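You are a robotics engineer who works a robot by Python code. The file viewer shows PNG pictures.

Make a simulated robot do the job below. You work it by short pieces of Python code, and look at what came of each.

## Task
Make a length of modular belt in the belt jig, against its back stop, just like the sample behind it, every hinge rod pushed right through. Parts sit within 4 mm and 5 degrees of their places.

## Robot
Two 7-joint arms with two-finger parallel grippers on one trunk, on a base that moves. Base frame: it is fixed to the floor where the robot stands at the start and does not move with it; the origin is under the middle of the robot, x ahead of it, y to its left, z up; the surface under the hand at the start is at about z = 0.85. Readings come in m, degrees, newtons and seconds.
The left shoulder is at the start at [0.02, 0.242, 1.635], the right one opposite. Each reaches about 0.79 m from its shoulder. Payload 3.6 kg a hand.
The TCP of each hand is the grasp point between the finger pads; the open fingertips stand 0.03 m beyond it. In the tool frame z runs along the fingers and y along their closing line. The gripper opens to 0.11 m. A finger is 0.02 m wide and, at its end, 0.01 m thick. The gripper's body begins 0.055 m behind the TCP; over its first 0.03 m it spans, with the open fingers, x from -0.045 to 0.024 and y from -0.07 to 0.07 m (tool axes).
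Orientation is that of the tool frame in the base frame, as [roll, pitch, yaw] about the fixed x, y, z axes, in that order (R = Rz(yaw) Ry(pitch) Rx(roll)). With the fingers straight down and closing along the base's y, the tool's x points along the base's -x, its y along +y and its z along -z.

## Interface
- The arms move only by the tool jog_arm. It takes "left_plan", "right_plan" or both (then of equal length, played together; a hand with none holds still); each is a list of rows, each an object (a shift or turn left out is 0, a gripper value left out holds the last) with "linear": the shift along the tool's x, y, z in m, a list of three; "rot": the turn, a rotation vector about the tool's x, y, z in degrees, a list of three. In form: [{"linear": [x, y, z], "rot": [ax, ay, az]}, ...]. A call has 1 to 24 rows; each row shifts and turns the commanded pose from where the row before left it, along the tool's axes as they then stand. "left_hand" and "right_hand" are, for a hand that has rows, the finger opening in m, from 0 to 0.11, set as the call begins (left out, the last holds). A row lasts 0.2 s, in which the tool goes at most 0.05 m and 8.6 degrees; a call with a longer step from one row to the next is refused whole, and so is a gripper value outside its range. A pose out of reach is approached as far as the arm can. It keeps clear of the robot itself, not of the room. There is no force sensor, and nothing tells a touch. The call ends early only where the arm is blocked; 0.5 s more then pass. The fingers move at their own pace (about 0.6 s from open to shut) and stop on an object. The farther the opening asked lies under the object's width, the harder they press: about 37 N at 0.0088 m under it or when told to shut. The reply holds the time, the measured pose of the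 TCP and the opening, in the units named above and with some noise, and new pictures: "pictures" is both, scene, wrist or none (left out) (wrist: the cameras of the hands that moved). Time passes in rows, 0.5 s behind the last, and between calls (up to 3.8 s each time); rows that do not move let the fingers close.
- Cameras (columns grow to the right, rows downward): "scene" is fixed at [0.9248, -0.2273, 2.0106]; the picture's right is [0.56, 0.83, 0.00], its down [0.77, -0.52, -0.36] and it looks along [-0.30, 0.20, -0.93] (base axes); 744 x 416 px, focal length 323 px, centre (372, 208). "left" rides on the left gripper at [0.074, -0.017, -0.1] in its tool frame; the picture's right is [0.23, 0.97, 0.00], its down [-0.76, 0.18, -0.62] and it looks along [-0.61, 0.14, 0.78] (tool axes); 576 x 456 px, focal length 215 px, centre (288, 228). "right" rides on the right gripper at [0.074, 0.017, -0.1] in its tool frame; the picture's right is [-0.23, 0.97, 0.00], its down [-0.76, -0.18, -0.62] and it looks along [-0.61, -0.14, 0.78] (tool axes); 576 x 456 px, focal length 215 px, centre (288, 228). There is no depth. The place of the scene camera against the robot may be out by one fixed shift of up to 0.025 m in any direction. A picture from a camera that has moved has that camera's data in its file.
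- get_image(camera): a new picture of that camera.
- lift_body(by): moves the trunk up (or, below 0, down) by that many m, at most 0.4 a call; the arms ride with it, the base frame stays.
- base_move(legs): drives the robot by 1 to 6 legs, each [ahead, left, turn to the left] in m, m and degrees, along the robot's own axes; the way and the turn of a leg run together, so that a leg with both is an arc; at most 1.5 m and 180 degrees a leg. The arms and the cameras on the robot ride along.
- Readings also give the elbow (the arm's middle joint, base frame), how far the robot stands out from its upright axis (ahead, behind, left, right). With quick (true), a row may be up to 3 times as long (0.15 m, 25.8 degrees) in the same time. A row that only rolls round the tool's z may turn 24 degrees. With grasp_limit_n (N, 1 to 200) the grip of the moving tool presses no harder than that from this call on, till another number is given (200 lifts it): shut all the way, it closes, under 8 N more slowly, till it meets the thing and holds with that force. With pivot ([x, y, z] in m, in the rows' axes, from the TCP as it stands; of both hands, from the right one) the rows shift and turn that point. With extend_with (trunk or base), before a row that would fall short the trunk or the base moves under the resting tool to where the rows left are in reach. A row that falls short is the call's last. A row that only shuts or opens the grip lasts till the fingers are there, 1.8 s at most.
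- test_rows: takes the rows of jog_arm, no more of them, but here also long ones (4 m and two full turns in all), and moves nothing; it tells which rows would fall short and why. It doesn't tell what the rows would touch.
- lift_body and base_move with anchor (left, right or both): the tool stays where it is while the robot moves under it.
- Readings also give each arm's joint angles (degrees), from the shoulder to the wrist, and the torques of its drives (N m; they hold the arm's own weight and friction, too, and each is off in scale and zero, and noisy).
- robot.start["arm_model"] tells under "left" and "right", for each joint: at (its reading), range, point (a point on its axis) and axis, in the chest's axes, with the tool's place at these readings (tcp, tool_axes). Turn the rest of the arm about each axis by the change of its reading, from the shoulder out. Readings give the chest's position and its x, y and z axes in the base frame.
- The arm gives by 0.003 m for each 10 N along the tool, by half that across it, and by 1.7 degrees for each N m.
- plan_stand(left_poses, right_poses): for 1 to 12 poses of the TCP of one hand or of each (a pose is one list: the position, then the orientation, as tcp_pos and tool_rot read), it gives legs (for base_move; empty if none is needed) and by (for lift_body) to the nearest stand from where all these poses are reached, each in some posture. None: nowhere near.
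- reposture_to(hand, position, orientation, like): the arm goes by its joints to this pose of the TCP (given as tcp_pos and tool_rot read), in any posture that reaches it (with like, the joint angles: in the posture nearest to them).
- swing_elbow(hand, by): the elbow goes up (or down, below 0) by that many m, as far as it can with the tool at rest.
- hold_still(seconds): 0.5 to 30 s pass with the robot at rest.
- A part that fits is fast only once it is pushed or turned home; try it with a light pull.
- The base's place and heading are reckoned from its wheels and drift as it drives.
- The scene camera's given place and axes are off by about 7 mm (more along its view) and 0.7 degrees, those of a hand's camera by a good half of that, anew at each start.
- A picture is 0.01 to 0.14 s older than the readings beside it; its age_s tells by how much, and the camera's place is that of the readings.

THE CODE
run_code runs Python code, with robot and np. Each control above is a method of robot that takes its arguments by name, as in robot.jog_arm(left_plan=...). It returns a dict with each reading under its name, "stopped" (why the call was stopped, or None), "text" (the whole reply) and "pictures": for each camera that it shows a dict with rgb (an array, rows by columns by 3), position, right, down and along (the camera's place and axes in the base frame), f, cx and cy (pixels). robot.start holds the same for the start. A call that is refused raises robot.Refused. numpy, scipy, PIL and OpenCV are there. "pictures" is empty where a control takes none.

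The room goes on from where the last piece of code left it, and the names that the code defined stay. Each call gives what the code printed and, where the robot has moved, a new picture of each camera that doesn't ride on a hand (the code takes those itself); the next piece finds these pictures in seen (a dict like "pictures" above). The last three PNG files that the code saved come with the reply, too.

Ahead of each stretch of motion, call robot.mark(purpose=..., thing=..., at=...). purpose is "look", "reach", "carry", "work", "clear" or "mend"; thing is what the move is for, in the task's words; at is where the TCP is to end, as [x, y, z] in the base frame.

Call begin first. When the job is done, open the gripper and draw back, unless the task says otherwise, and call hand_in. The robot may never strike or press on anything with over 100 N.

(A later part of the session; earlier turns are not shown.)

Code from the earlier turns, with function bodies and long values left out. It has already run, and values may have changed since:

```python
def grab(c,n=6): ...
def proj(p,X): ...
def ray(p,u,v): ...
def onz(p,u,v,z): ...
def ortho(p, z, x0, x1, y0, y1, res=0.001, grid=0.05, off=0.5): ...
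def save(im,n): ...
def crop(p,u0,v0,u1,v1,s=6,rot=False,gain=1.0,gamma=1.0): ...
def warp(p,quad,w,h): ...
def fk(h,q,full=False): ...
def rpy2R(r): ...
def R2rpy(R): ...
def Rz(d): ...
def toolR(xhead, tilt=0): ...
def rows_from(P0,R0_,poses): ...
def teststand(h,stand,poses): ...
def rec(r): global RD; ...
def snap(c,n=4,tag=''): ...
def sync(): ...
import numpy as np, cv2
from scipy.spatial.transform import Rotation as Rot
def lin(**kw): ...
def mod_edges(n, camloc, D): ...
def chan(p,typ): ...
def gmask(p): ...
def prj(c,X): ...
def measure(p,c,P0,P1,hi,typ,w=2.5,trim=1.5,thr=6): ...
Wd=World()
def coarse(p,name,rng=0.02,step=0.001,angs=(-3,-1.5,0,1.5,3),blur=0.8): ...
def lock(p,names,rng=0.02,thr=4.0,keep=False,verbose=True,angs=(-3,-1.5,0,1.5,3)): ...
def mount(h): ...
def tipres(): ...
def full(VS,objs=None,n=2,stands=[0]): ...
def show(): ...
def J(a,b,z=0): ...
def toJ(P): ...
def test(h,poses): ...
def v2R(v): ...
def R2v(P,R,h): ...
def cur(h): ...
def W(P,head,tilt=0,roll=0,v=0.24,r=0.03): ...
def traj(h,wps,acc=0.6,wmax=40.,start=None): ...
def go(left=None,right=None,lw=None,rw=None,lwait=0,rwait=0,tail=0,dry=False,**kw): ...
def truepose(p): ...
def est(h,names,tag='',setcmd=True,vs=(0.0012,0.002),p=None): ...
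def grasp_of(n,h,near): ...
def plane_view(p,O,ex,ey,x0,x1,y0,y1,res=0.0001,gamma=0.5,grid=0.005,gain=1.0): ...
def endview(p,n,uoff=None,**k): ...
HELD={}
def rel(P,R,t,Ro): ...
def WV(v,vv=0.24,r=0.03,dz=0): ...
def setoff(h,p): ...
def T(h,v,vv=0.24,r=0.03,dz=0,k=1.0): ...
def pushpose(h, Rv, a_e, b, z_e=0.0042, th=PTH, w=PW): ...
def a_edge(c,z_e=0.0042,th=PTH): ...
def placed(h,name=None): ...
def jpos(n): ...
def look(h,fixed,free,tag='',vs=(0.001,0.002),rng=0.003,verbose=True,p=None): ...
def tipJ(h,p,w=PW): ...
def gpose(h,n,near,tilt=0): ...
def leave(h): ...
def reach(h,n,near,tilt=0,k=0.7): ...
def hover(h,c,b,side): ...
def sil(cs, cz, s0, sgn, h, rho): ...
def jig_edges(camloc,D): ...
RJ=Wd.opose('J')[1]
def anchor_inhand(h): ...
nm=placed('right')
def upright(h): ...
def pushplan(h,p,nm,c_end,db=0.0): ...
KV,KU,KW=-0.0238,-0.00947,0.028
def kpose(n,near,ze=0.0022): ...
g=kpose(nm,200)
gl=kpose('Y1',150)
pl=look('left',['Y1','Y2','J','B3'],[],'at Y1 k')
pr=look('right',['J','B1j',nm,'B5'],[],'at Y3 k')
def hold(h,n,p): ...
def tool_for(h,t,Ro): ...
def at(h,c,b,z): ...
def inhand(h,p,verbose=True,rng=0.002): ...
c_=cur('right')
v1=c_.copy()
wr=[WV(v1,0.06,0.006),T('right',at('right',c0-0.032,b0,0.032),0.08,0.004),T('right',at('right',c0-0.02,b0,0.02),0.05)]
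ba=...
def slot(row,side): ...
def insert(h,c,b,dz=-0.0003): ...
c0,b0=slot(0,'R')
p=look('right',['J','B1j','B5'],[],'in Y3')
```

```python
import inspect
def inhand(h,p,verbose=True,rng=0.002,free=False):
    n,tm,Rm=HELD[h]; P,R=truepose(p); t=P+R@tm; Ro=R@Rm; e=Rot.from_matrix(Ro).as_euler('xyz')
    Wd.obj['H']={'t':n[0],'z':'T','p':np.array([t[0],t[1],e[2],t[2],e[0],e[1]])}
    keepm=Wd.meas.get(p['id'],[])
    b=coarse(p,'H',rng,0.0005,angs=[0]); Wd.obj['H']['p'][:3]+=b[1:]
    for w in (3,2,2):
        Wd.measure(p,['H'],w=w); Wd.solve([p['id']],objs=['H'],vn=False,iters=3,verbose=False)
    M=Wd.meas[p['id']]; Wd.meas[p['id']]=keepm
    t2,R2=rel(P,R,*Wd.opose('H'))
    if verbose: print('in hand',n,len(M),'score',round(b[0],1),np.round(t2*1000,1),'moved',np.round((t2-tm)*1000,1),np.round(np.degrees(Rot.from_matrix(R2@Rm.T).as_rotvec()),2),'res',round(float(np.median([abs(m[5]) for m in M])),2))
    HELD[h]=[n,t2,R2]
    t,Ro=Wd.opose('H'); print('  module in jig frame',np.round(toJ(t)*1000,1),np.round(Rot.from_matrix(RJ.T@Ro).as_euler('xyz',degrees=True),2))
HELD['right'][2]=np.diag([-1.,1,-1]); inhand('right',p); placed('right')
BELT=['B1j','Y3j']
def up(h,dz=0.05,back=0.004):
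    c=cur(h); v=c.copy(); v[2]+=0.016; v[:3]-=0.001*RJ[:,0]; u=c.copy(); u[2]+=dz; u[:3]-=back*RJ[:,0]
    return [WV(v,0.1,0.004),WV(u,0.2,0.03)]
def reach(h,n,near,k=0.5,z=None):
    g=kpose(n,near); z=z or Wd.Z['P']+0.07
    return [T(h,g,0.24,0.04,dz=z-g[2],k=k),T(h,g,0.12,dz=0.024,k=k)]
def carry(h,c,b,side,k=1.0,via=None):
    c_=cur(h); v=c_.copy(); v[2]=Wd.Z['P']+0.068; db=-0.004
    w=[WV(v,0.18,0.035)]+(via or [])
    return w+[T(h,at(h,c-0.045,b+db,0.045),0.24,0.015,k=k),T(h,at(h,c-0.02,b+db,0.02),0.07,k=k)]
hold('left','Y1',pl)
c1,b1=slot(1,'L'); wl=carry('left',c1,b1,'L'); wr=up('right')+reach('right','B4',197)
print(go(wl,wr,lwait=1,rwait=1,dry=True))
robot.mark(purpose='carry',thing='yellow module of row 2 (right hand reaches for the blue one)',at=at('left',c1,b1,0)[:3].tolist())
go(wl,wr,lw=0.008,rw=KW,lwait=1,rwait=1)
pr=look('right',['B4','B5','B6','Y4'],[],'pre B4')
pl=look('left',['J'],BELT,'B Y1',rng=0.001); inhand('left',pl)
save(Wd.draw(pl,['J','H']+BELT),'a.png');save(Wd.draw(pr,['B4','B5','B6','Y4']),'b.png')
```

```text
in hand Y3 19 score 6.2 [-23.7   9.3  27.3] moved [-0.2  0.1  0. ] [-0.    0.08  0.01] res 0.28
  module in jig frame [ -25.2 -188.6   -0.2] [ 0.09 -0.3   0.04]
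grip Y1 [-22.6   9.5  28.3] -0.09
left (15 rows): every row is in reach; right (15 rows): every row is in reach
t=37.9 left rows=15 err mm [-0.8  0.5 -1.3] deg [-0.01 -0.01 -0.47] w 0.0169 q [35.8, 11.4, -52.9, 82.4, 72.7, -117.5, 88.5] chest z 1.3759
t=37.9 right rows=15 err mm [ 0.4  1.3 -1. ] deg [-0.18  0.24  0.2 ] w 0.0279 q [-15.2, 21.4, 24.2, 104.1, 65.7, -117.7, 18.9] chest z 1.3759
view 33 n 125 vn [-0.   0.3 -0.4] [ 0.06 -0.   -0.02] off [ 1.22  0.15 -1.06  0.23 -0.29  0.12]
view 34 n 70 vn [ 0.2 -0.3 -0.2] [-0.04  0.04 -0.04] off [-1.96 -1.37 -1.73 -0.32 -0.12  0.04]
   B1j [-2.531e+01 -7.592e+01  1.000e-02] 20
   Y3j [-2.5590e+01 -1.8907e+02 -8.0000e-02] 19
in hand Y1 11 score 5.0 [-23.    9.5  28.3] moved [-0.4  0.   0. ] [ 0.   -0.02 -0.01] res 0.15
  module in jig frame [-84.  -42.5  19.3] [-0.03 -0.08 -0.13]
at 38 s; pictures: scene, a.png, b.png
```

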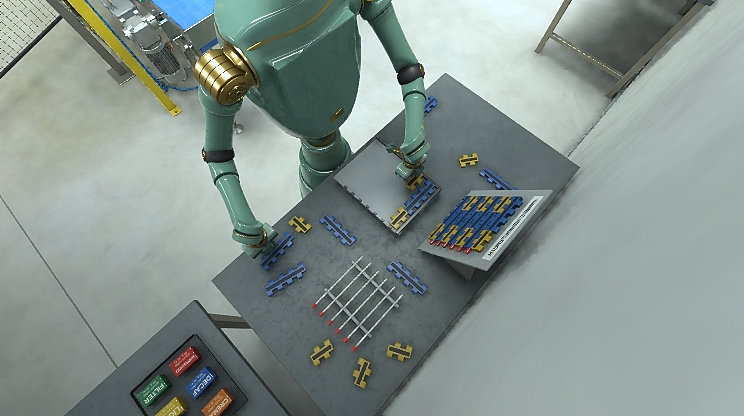

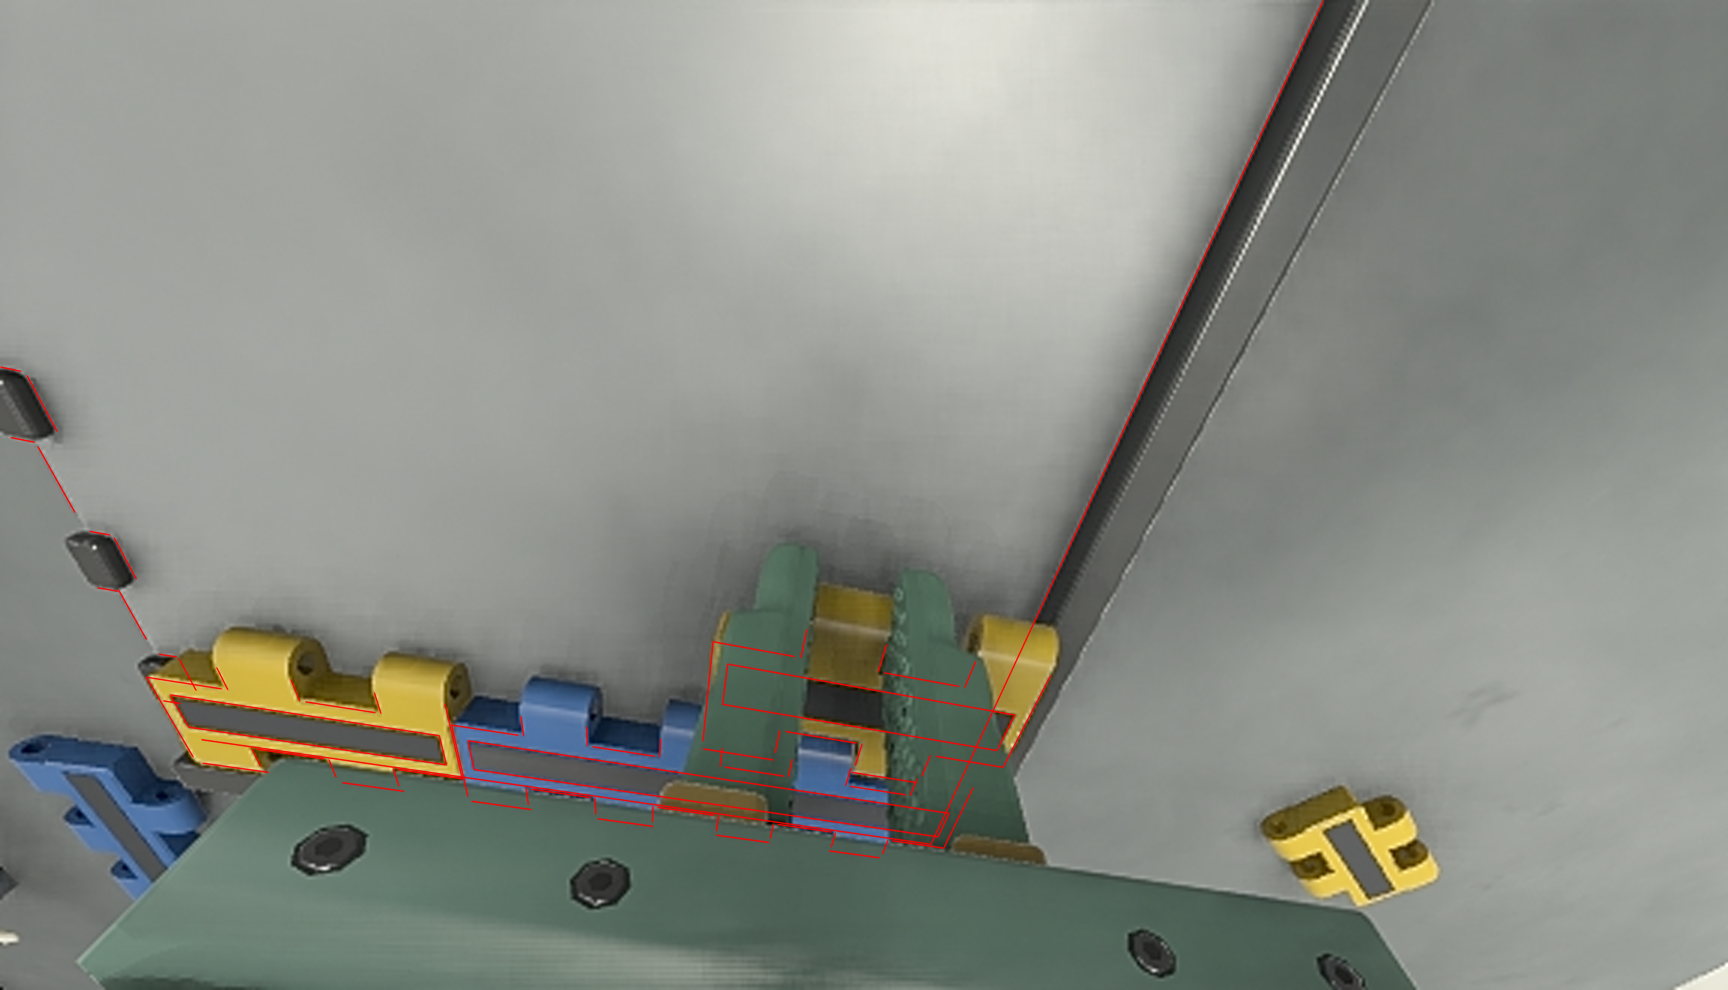

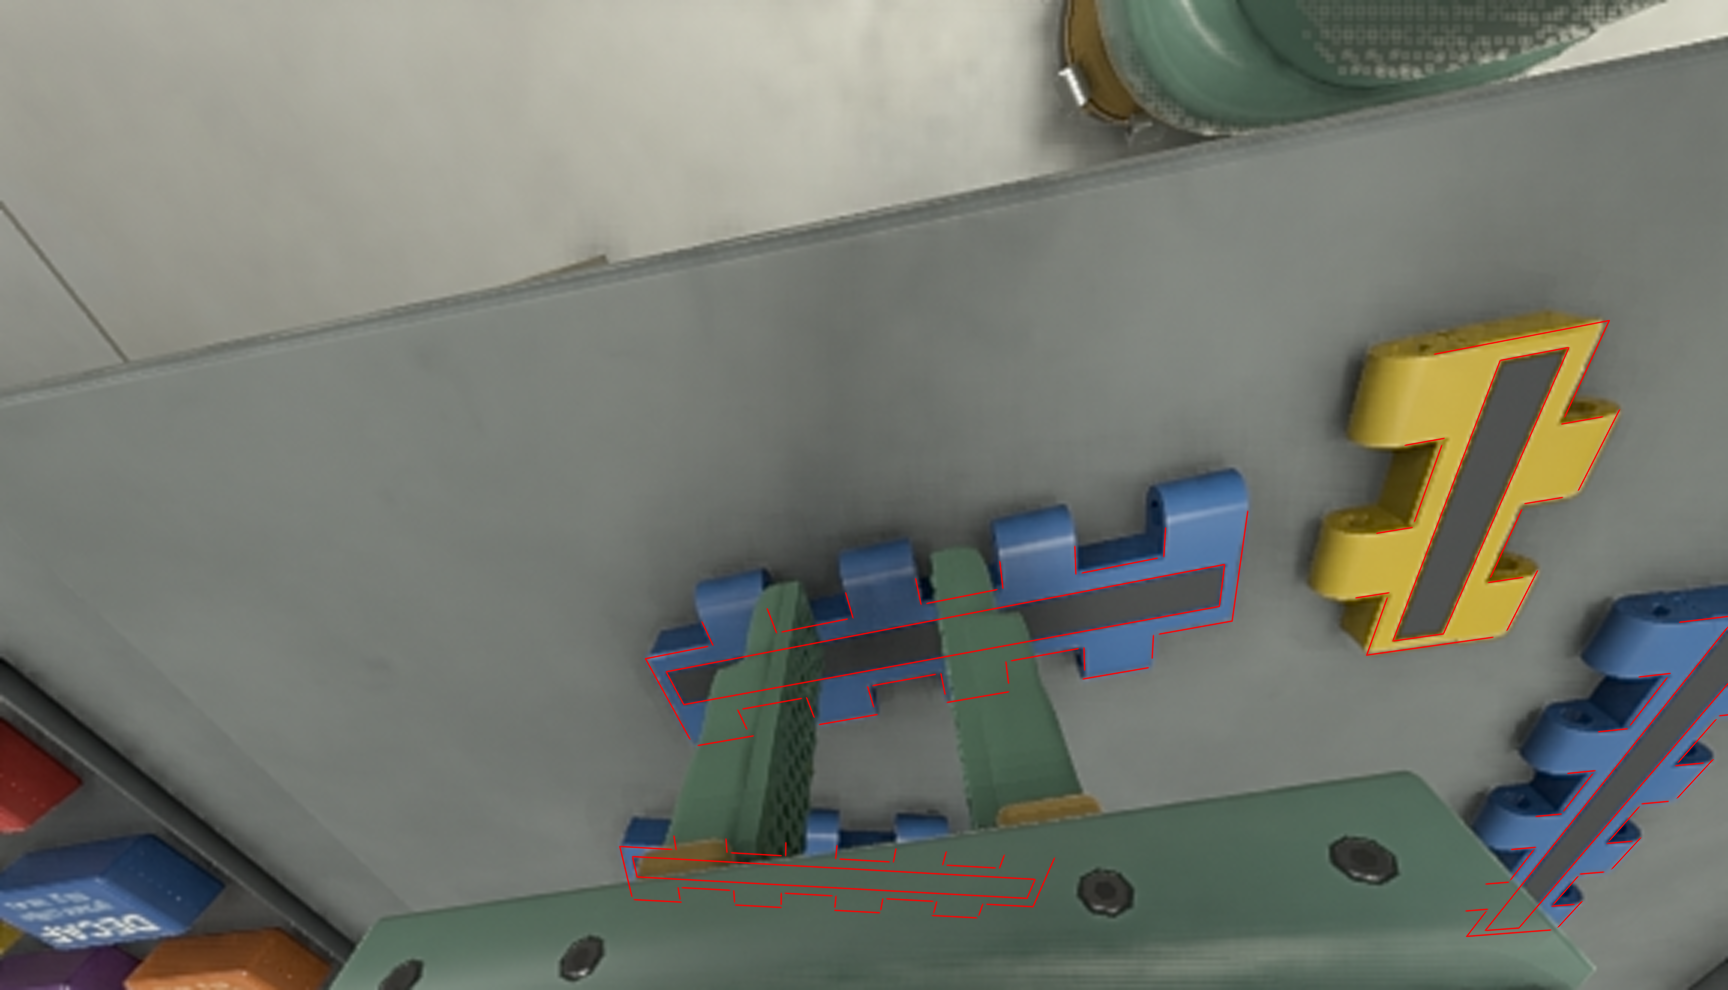

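```python
def insert(h,c,b,bend=None,dz=-0.0003):
    bend=b if bend is None else bend
    return [T(h,at(h,c-0.0185,b-0.003,0.0085),0.04,0.002),T(h,at(h,c-0.0155,b,0.007),0.025,0.0015),T(h,at(h,c-0.006,b,0.002),0.025,0.002),T(h,at(h,c,bend,dz),0.02)]
def ingrip(h,p,n):
    P,R=truepose(p); t,Ro=rel(P,R,*Wd.opose(n)); print('  module in tool frame',np.round(t*1000,1),np.round((Rot.from_matrix(Ro).as_euler('xyz',degrees=True)+90)%180-90,2))
go(insert('left',c1,-0.0375,-0.0379),[T('right',kpose('B4',197),0.05)])
pr=look('right',['B4','B5','Y4'],[],'at B4'); ingrip('right',pr,'B4')
pl=look('left',['J']+BELT,[],'in Y1'); inhand('left',pl)
save(Wd.draw(pl,['J','H']+BELT,box=(0,130,440,320),sc=4),'a.png');save(Wd.draw(pr,['B4','B5','Y4'],box=(130,100,560,300),sc=4),'b.png')
```

```text
t=39.3 left rows=6 err mm [-1.5 -0.3  0.1] deg [-0.07  0.1  -0.  ] w 0.0169 q [37.6, 9.6, -52.7, 73.9, 69.2, -110.9, 81.8] chest z 1.3759
t=39.3 right rows=6 err mm [-0.   1.  -0.5] deg [0.08 0.02 0.39] w 0.0279 q [-15.6, 20.8, 23.1, 100.3, 61.9, -111.0, 14.5] chest z 1.3759
view 35 n 127 vn [ 0.2 -0.2  0.8] [ 0.02 -0.04 -0.04] off [ 0.18  0.22 -0.21  0.2  -0.06 -0.21]
  module in tool frame [-24.7   8.9  28.2] [-0.34 -0.24 -0.03]
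view 36 n 77 vn [-0.1 -0.4  0.2] [ 0.07  0.1  -0.07] off [-1.8  -1.72 -0.87 -0.05 -0.18  0.05]
in hand Y1 11 score 5.1 [-23.1   9.5  28.3] moved [-0. -0.  0.] [ 0.    0.01 -0.01] res 0.14
  module in jig frame [-63.5 -38.2   0.5] [-0.01  0.07  0.27]
at 39 s; pictures: scene, a.png, b.png
```

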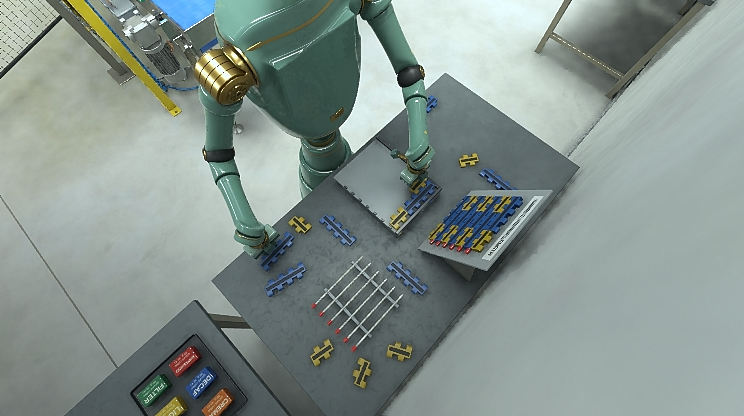

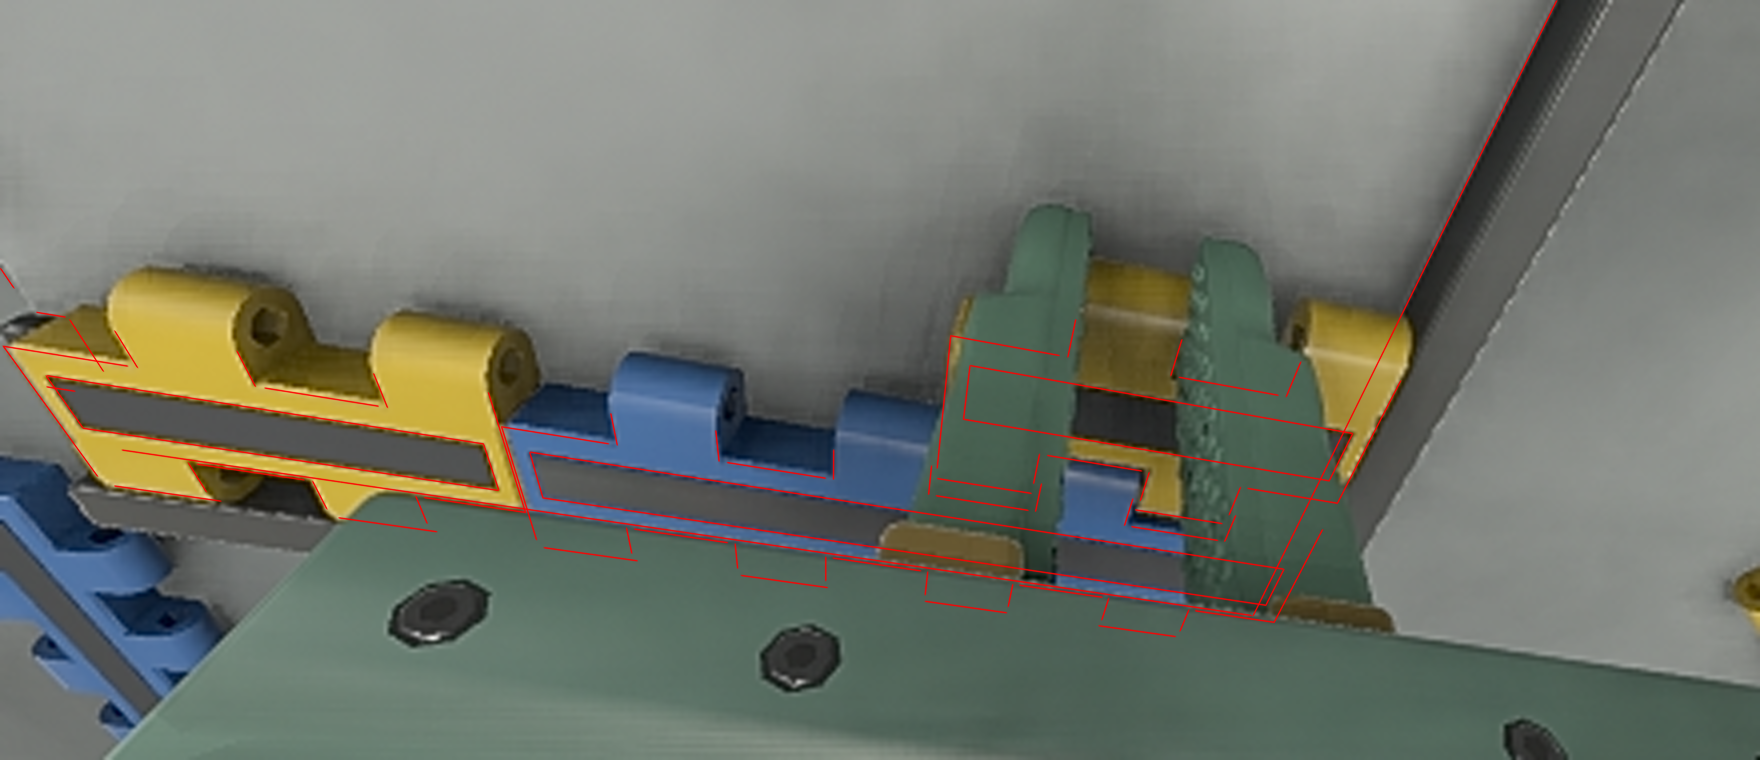

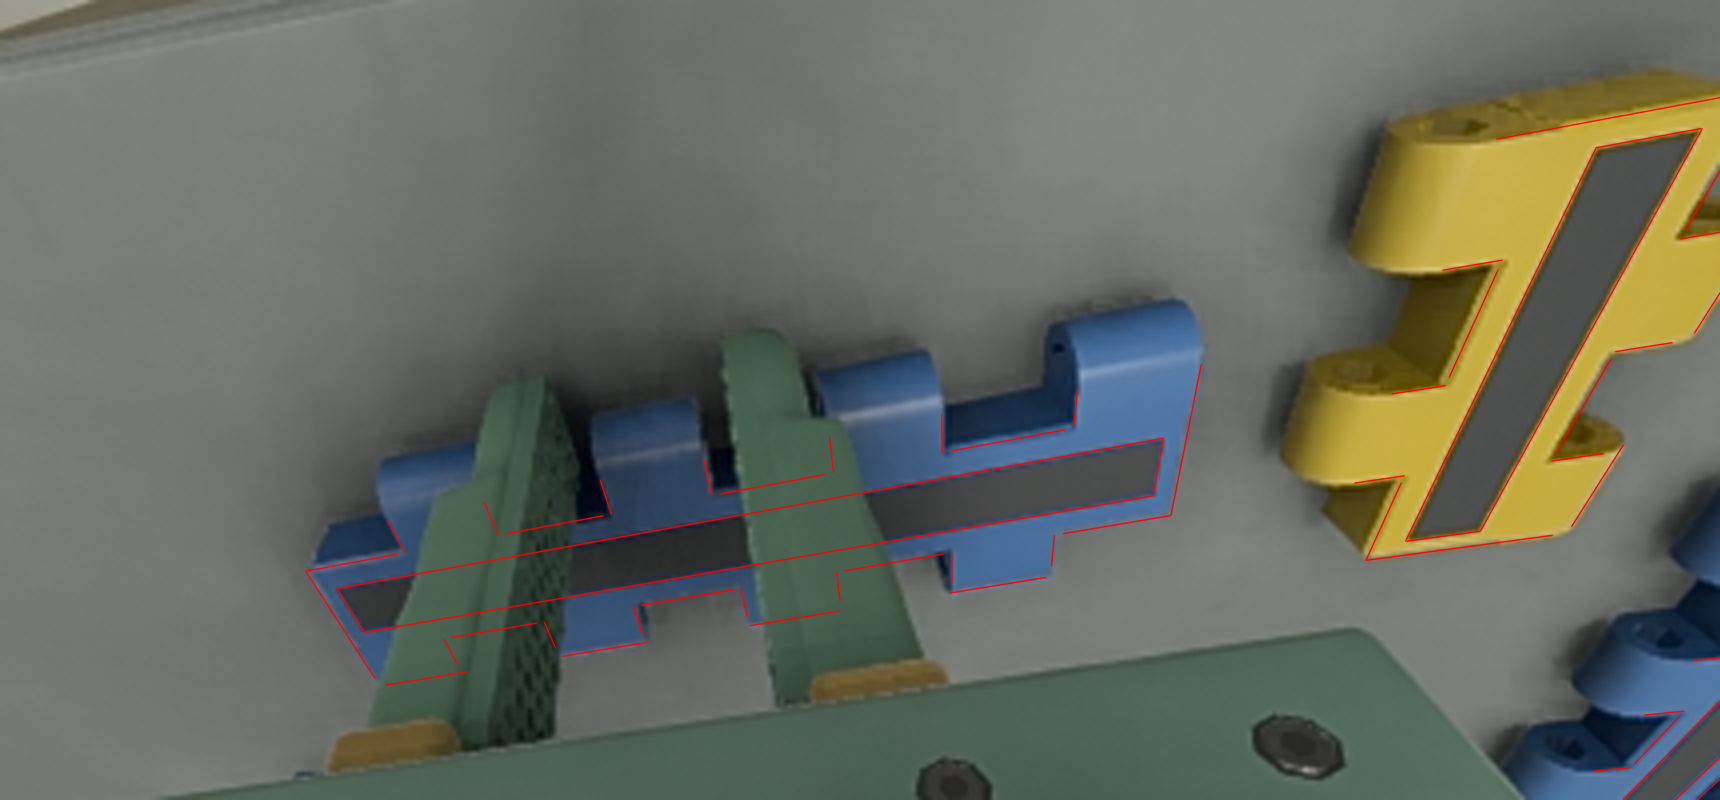

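```python
placed('left'); BELT.append('Y1j')
def kpose(n,near,ze=0.0022,ku=KU,tilt=0):
    t,Ro=Wd.opose(n); hd=np.degrees(Wd.obj[n]['p'][2])+180; hd=(hd-near+90)%180-90+near
    if tilt==0: return np.array([*(t+Rz(hd-180)@np.array([KV,ku,0.025+ze])),hd,0,0])
    s,c=np.sin(np.radians(tilt)),np.cos(np.radians(tilt))
    tip=np.array([KV+0.0098-0.0098*c,ku,ze+0.0098*abs(s)])
    return np.array([*(t+Rz(hd-180)@tip-toolR(hd,tilt)[:,2]*0.025),hd,tilt,0])
def P6(v): return [*map(float,v[:3]),*map(float,R2rpy(v2R(v)))]
c_=cur('left'); u=c_.copy(); u[2]+=0.05
for ku in (KU,KU-2*0.01893):
    g=kpose('B3',103,ku=ku); print(np.round(g,3))
    print(test('left',[(u[:3],v2R(u)),(g[:3]+[0,0,0.05],v2R(g)),(g[:3],v2R(g))]))
    print(robot.plan_stand(left_poses=[P6(g),P6(g+[0,0,0.04,0,0,0])])['text'])
g=kpose('Y2',157); print(np.round(g,3)); print(test('left',[(u[:3],v2R(u)),(g[:3]+[0,0,0.05],v2R(g)),(g[:3],v2R(g))]))
for n,near in (('Y5',180),('Y6',213),('Y7',310),('B7',284),('B6',180)):
    g=kpose(n,near); print(n,np.round(g,3),np.round(toJ(g[:3]),3),robot.plan_stand(right_poses=[P6(g)])['text'])
```

```text
[  0.73    0.51    0.881 102.939   0.      0.   ]
left hand would fall short: row 2, 3 (row 2: the arm is stretched; short by 0.126 m and 32.0 degrees; the last pose is in reach with the trunk moved by -0.3 m; with extend_with the robot looks for a place from which the rows are in reach)
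legs: [[0.075, 0.075, 0.0], [0.0, 0.0, -30.0]]
by: -0.1
[  0.693   0.502   0.881 102.939   0.      0.   ]
left hand would fall short: row 2, 3 (row 2: the arm is stretched; short by 0.079 m and 21.0 degrees; the last pose is in reach with the trunk moved by -0.25 m; with extend_with the robot looks for a place from which the rows are in reach)
legs: [[0.075, 0.075, 0.0], [0.0, 0.0, -15.0]]
by: -0.1
[  0.581   0.452   0.881 157.139   0.      0.   ]
every row is in reach
Y5 [  0.874  -0.401   0.881 178.672   0.      0.   ] [ 0.072 -0.691 -0.012] legs: [[0.075, -0.225, 0.0]]
by: -0.2
Y6 [  1.004  -0.336   0.881 213.252   0.      0.   ] [ 0.213 -0.657 -0.012] legs: [[0.075, -0.3, 0.0], [0.0, 0.0, 30.0]]
by: -0.2
Y7 [ 1.05400e+00 -1.94000e-01  8.81000e-01  3.09636e+02  0.00000e+00
  0.00000e+00] [ 0.294 -0.53  -0.012] legs: [[0.075, -0.3, 0.0], [0.0, 0.0, 60.0]]
by: -0.1
B7 [ 8.67000e-01 -4.40000e-02  8.81000e-01  2.84353e+02  0.00000e+00
  0.00000e+00] [ 0.145 -0.342 -0.012] legs: [[0.075, 0.0, 0.0], [0.0, 0.0, 30.0]]
by: -0.1
B6 [  0.601  -0.391   0.881 178.704   0.      0.   ] [-0.192 -0.62  -0.012] legs: []
by: -0.1
at 39 s; pictures: scene
```

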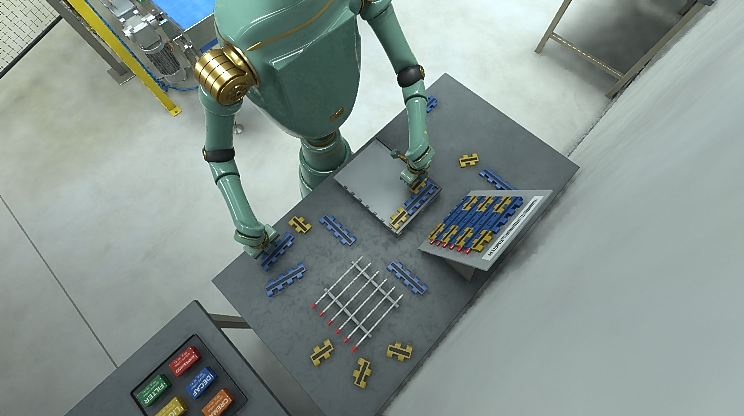

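```python
hold('right','B4',pr)
c1,b1=slot(1,'R'); wr=carry('right',c1,b1,'R',k=0); 
for w in wr[1:]: w[0][:3]-=np.array([-0.002,0,-0.003])
wl=up('left')+reach('left','B2',193)
print(go(wl,wr,lwait=1,rwait=1,dry=True))
robot.mark(purpose='carry',thing='blue module of row 2 (left hand reaches for the next blue one)',at=at('right',c1,b1,0)[:3].tolist())
go(wl,wr,lw=KW,rw=0.008,lwait=1,rwait=1)
pl=look('left',['B2','Y2','J'],[],'pre B2')
pr=look('right',['J','B5'],BELT,'B B4',rng=0.001); inhand('right',pr)
save(Wd.draw(pl,['J','B2','Y2']),'a.png');save(Wd.draw(pr,['J','H']+BELT),'b.png')
```

```text
grip B4 [-24.7   9.5  28.2] 0.24
left (15 rows): every row is in reach; right (15 rows): every row is in reach
t=43.0 left rows=15 err mm [-1.5  1.8 -0.1] deg [-0.04  0.08  0.11] w 0.0281 q [-16.1, 68.8, -29.0, 117.6, 65.4, -73.7, 62.7] chest z 1.3757
t=43.0 right rows=15 err mm [ 0.1  4.9 -2.3] deg [0.04 0.25 0.51] w 0.0171 q [25.7, -6.5, -31.2, 78.0, 52.3, -127.0, 77.0] chest z 1.3757
view 37 n 46 vn [-0.5 -1.1 -0.1] [-0.06  0.03  0.03] off [-1.08 -0.56 -0.01  0.08 -0.09  0.07]
view 38 n 173 vn [ 0.2 -0.7 -0.7] [-0.02  0.07 -0.  ] off [-0.34  2.26 -1.93  0.3  -0.41 -0.07]
   B1j [-2.524e+01 -7.553e+01 -1.000e-02] 35
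   Y3j [-2.5480e+01 -1.8853e+02  1.2000e-01] 8
   Y1j [-63.25 -37.54   0.82] 41
in hand B4 47 score 7.4 [-25.3   9.3  28.2] moved [-0.6 -0.1 -0. ] [ 0.03  0.12 -0.04] res 0.24
  module in jig frame [ -81.  -154.2   20.9] [0.04 0.53 0.34]
at 43 s; pictures: scene, a.png, b.png
```

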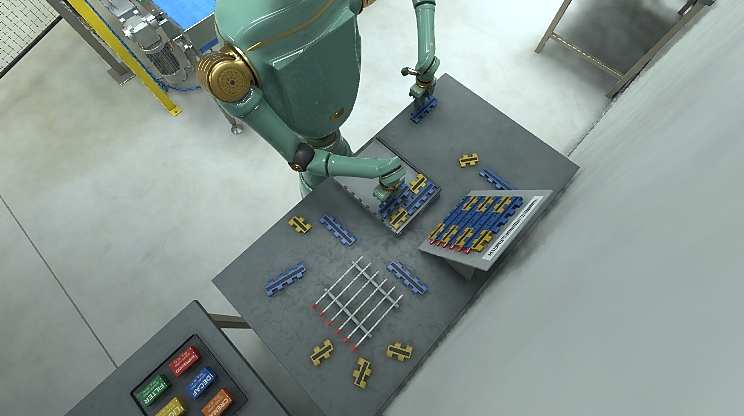

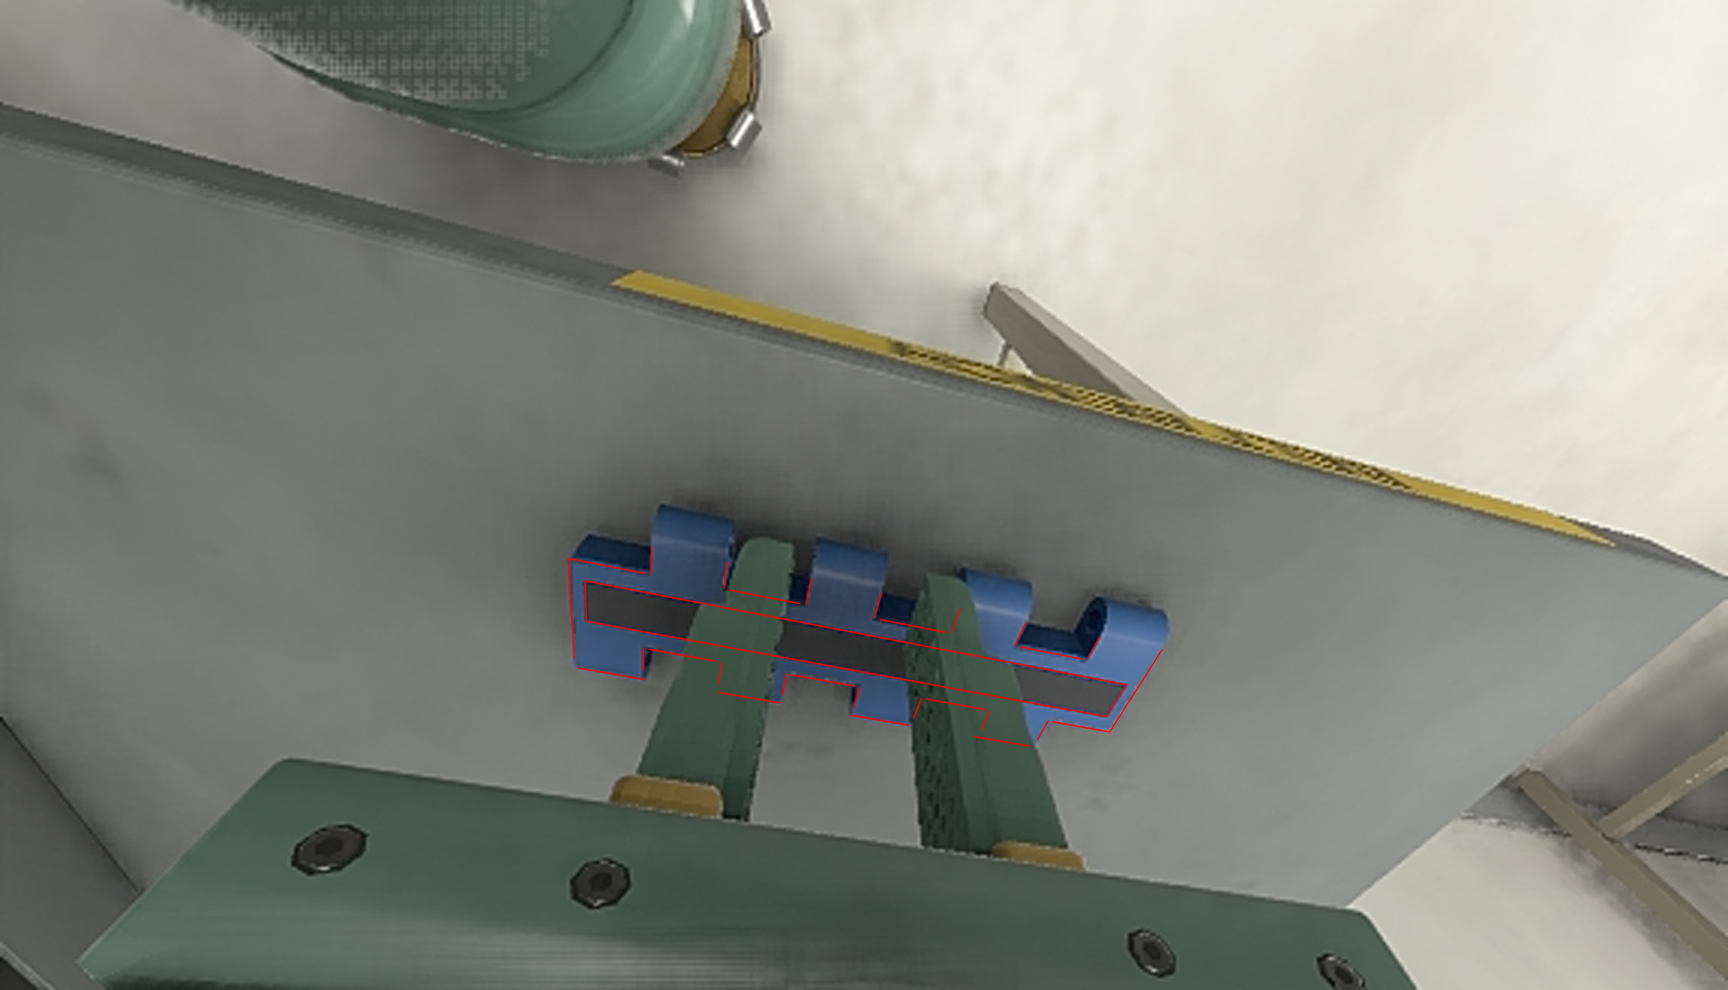

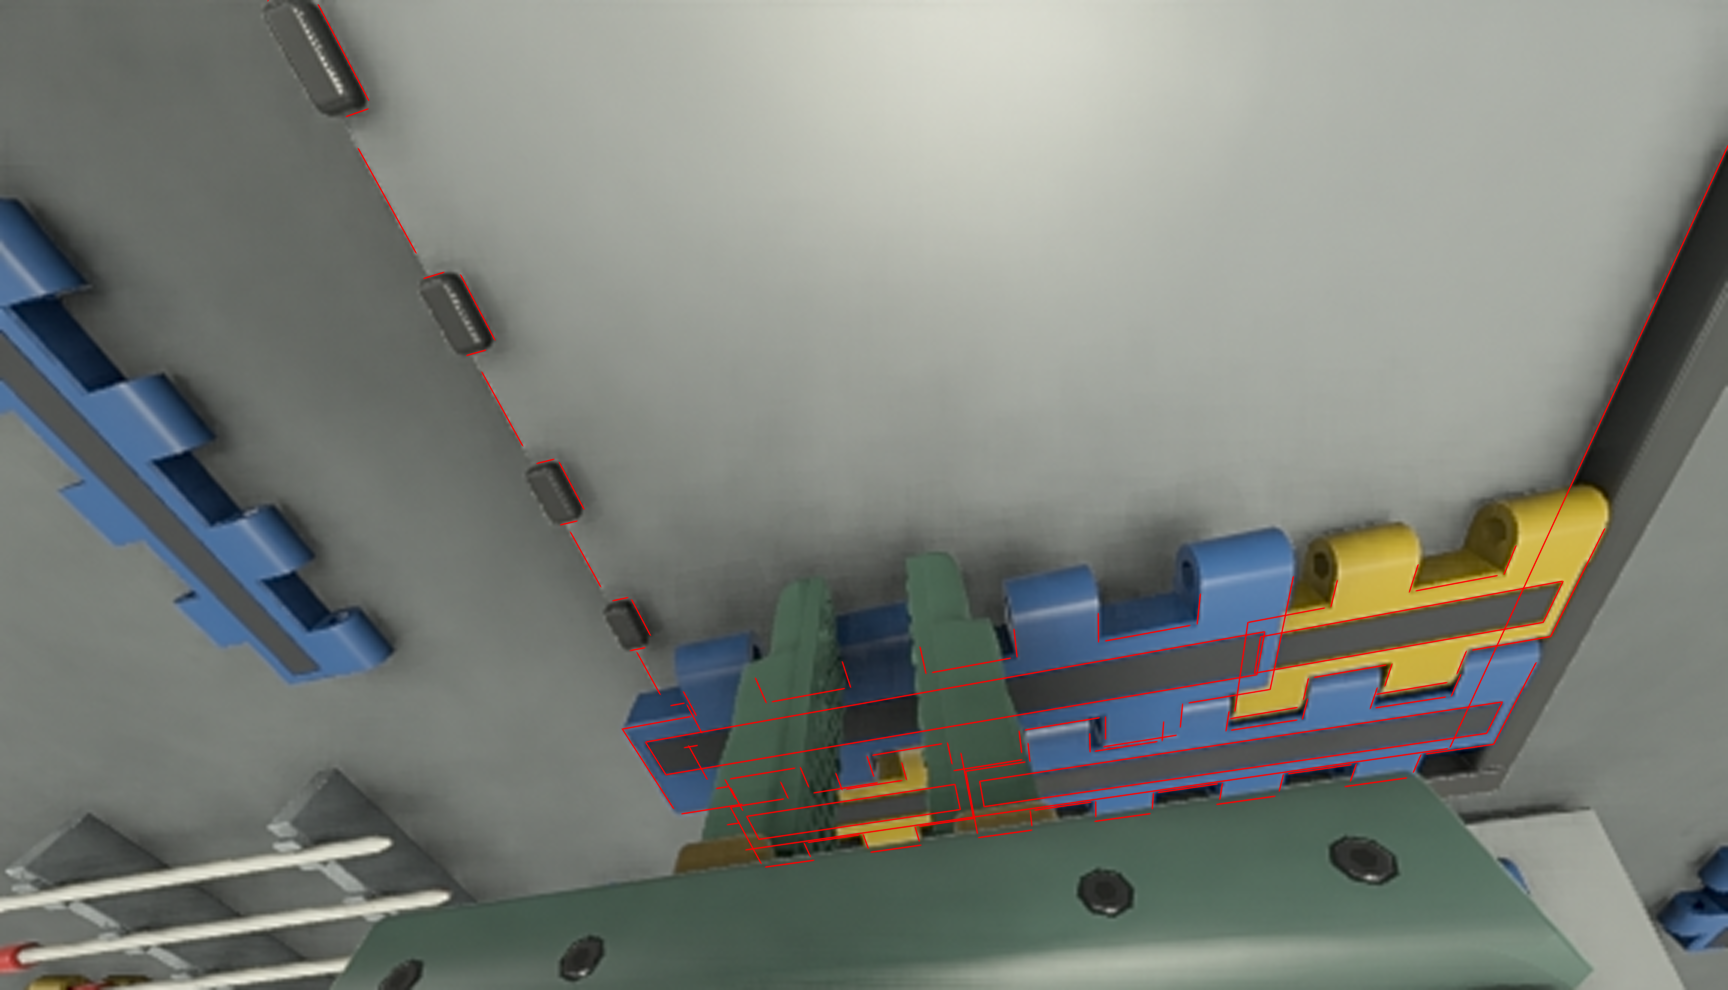

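```python
go([T('left',kpose('B2',193),0.05)],insert('right',c1,-0.1507,-0.1511))
pl=look('left',['B2'],[],'at B2'); ingrip('left',pl,'B2')
pr=look('right',['J','B5'],BELT,'in B4',rng=0.001); inhand('right',pr)
save(Wd.draw(pr,['J','H']+BELT,box=(150,130,576,310),sc=4),'b.png')
```

```text
t=44.9 left rows=7 err mm [-1.9  0.7 -1.1] deg [-0.09  0.08 -0.29] w 0.0281 q [-15.8, 63.8, -29.1, 112.9, 63.1, -73.5, 58.8] chest z 1.3755
t=44.9 right rows=7 err mm [-3.7  0.4 -1. ] deg [0.09 0.2  0.14] w 0.0171 q [28.6, -5.9, -33.4, 70.4, 49.1, -117.4, 72.9] chest z 1.3755
view 39 n 51 vn [-0.4 -0.9  0.5] [ 0.01 -0.   -0.07] off [-0.94 -1.17 -0.49 -0.29 -0.12  0.06]
  module in tool frame [-23.8  10.2  26.7] [-0.02  0.02 -0.36]
view 40 n 152 vn [-1.3 -0.6 -0.4] [-0.05  0.14  0.01] off [-3.13  0.37 -1.48  0.11 -0.34 -0.18]
   B1j [-2.522e+01 -7.565e+01 -7.000e-02] 32
   Y3j [ -25.84 -189.27   -1.13] 7
   Y1j [-63.19 -37.78   0.75] 50
in hand B4 49 score 7.7 [-25.3   9.5  28.2] moved [-0.   0.2 -0. ] [-0.   -0.03  0.  ] res 0.23
  module in jig frame [ -66.6 -152.2    0.2] [ 0.11 -0.1  -0.19]
at 45 s; pictures: scene, b.png
```

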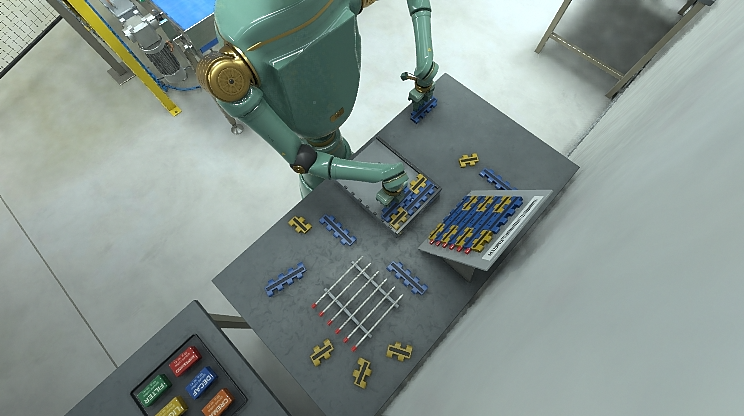

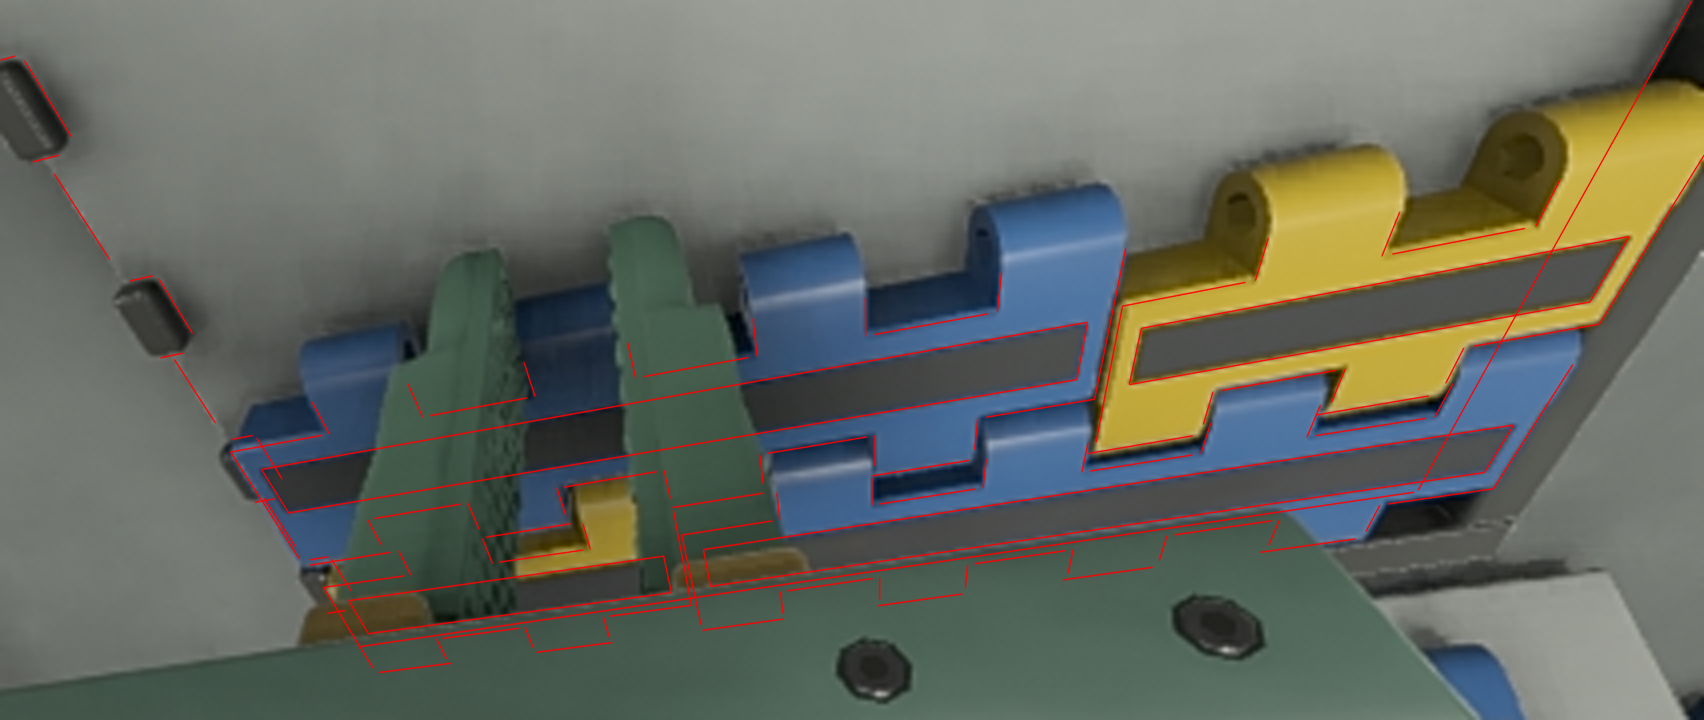

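```python
def nudge(h,da,db=0,dz=0,v=0.015):
    c=cur(h); c[:3]+=RJ@np.array([da,db,dz]); return [WV(c,v)]
go(right=nudge('right',0.0033,0.0005,0.0002),tail=0)
pr=look('right',['J','B5'],BELT,'in B4 2',rng=0.001); inhand('right',pr)
save(Wd.draw(pr,['J','H']+BELT,box=(150,130,576,310),sc=4),'b.png')
```

```text
t=45.6 right rows=2 err mm [-2.2  1.6 -1.7] deg [-0.03  0.27  0.14] w 0.0171 q [29.4, -6.2, -33.4, 69.1, 49.0, -116.8, 72.5] chest z 1.3755
view 41 n 155 vn [-0.3 -1.   0.8] [0.15 0.29 0.15] off [-3.38  1.32 -0.49  0.2  -0.45 -0.23]
   B1j [-24.   -73.11  -0.2 ] 34
   Y3j [ -25.36 -189.75   -2.85] 7
   Y1j [-62.3  -35.34   0.71] 49
in hand B4 48 score 7.8 [-25.3   9.6  28.2] moved [-0.   0.1 -0. ] [ 0.01 -0.05 -0.03] res 0.23
  module in jig frame [ -63.3 -150.6    1.4] [ 0.15 -0.04 -0.08]
at 46 s; pictures: scene, b.png
```

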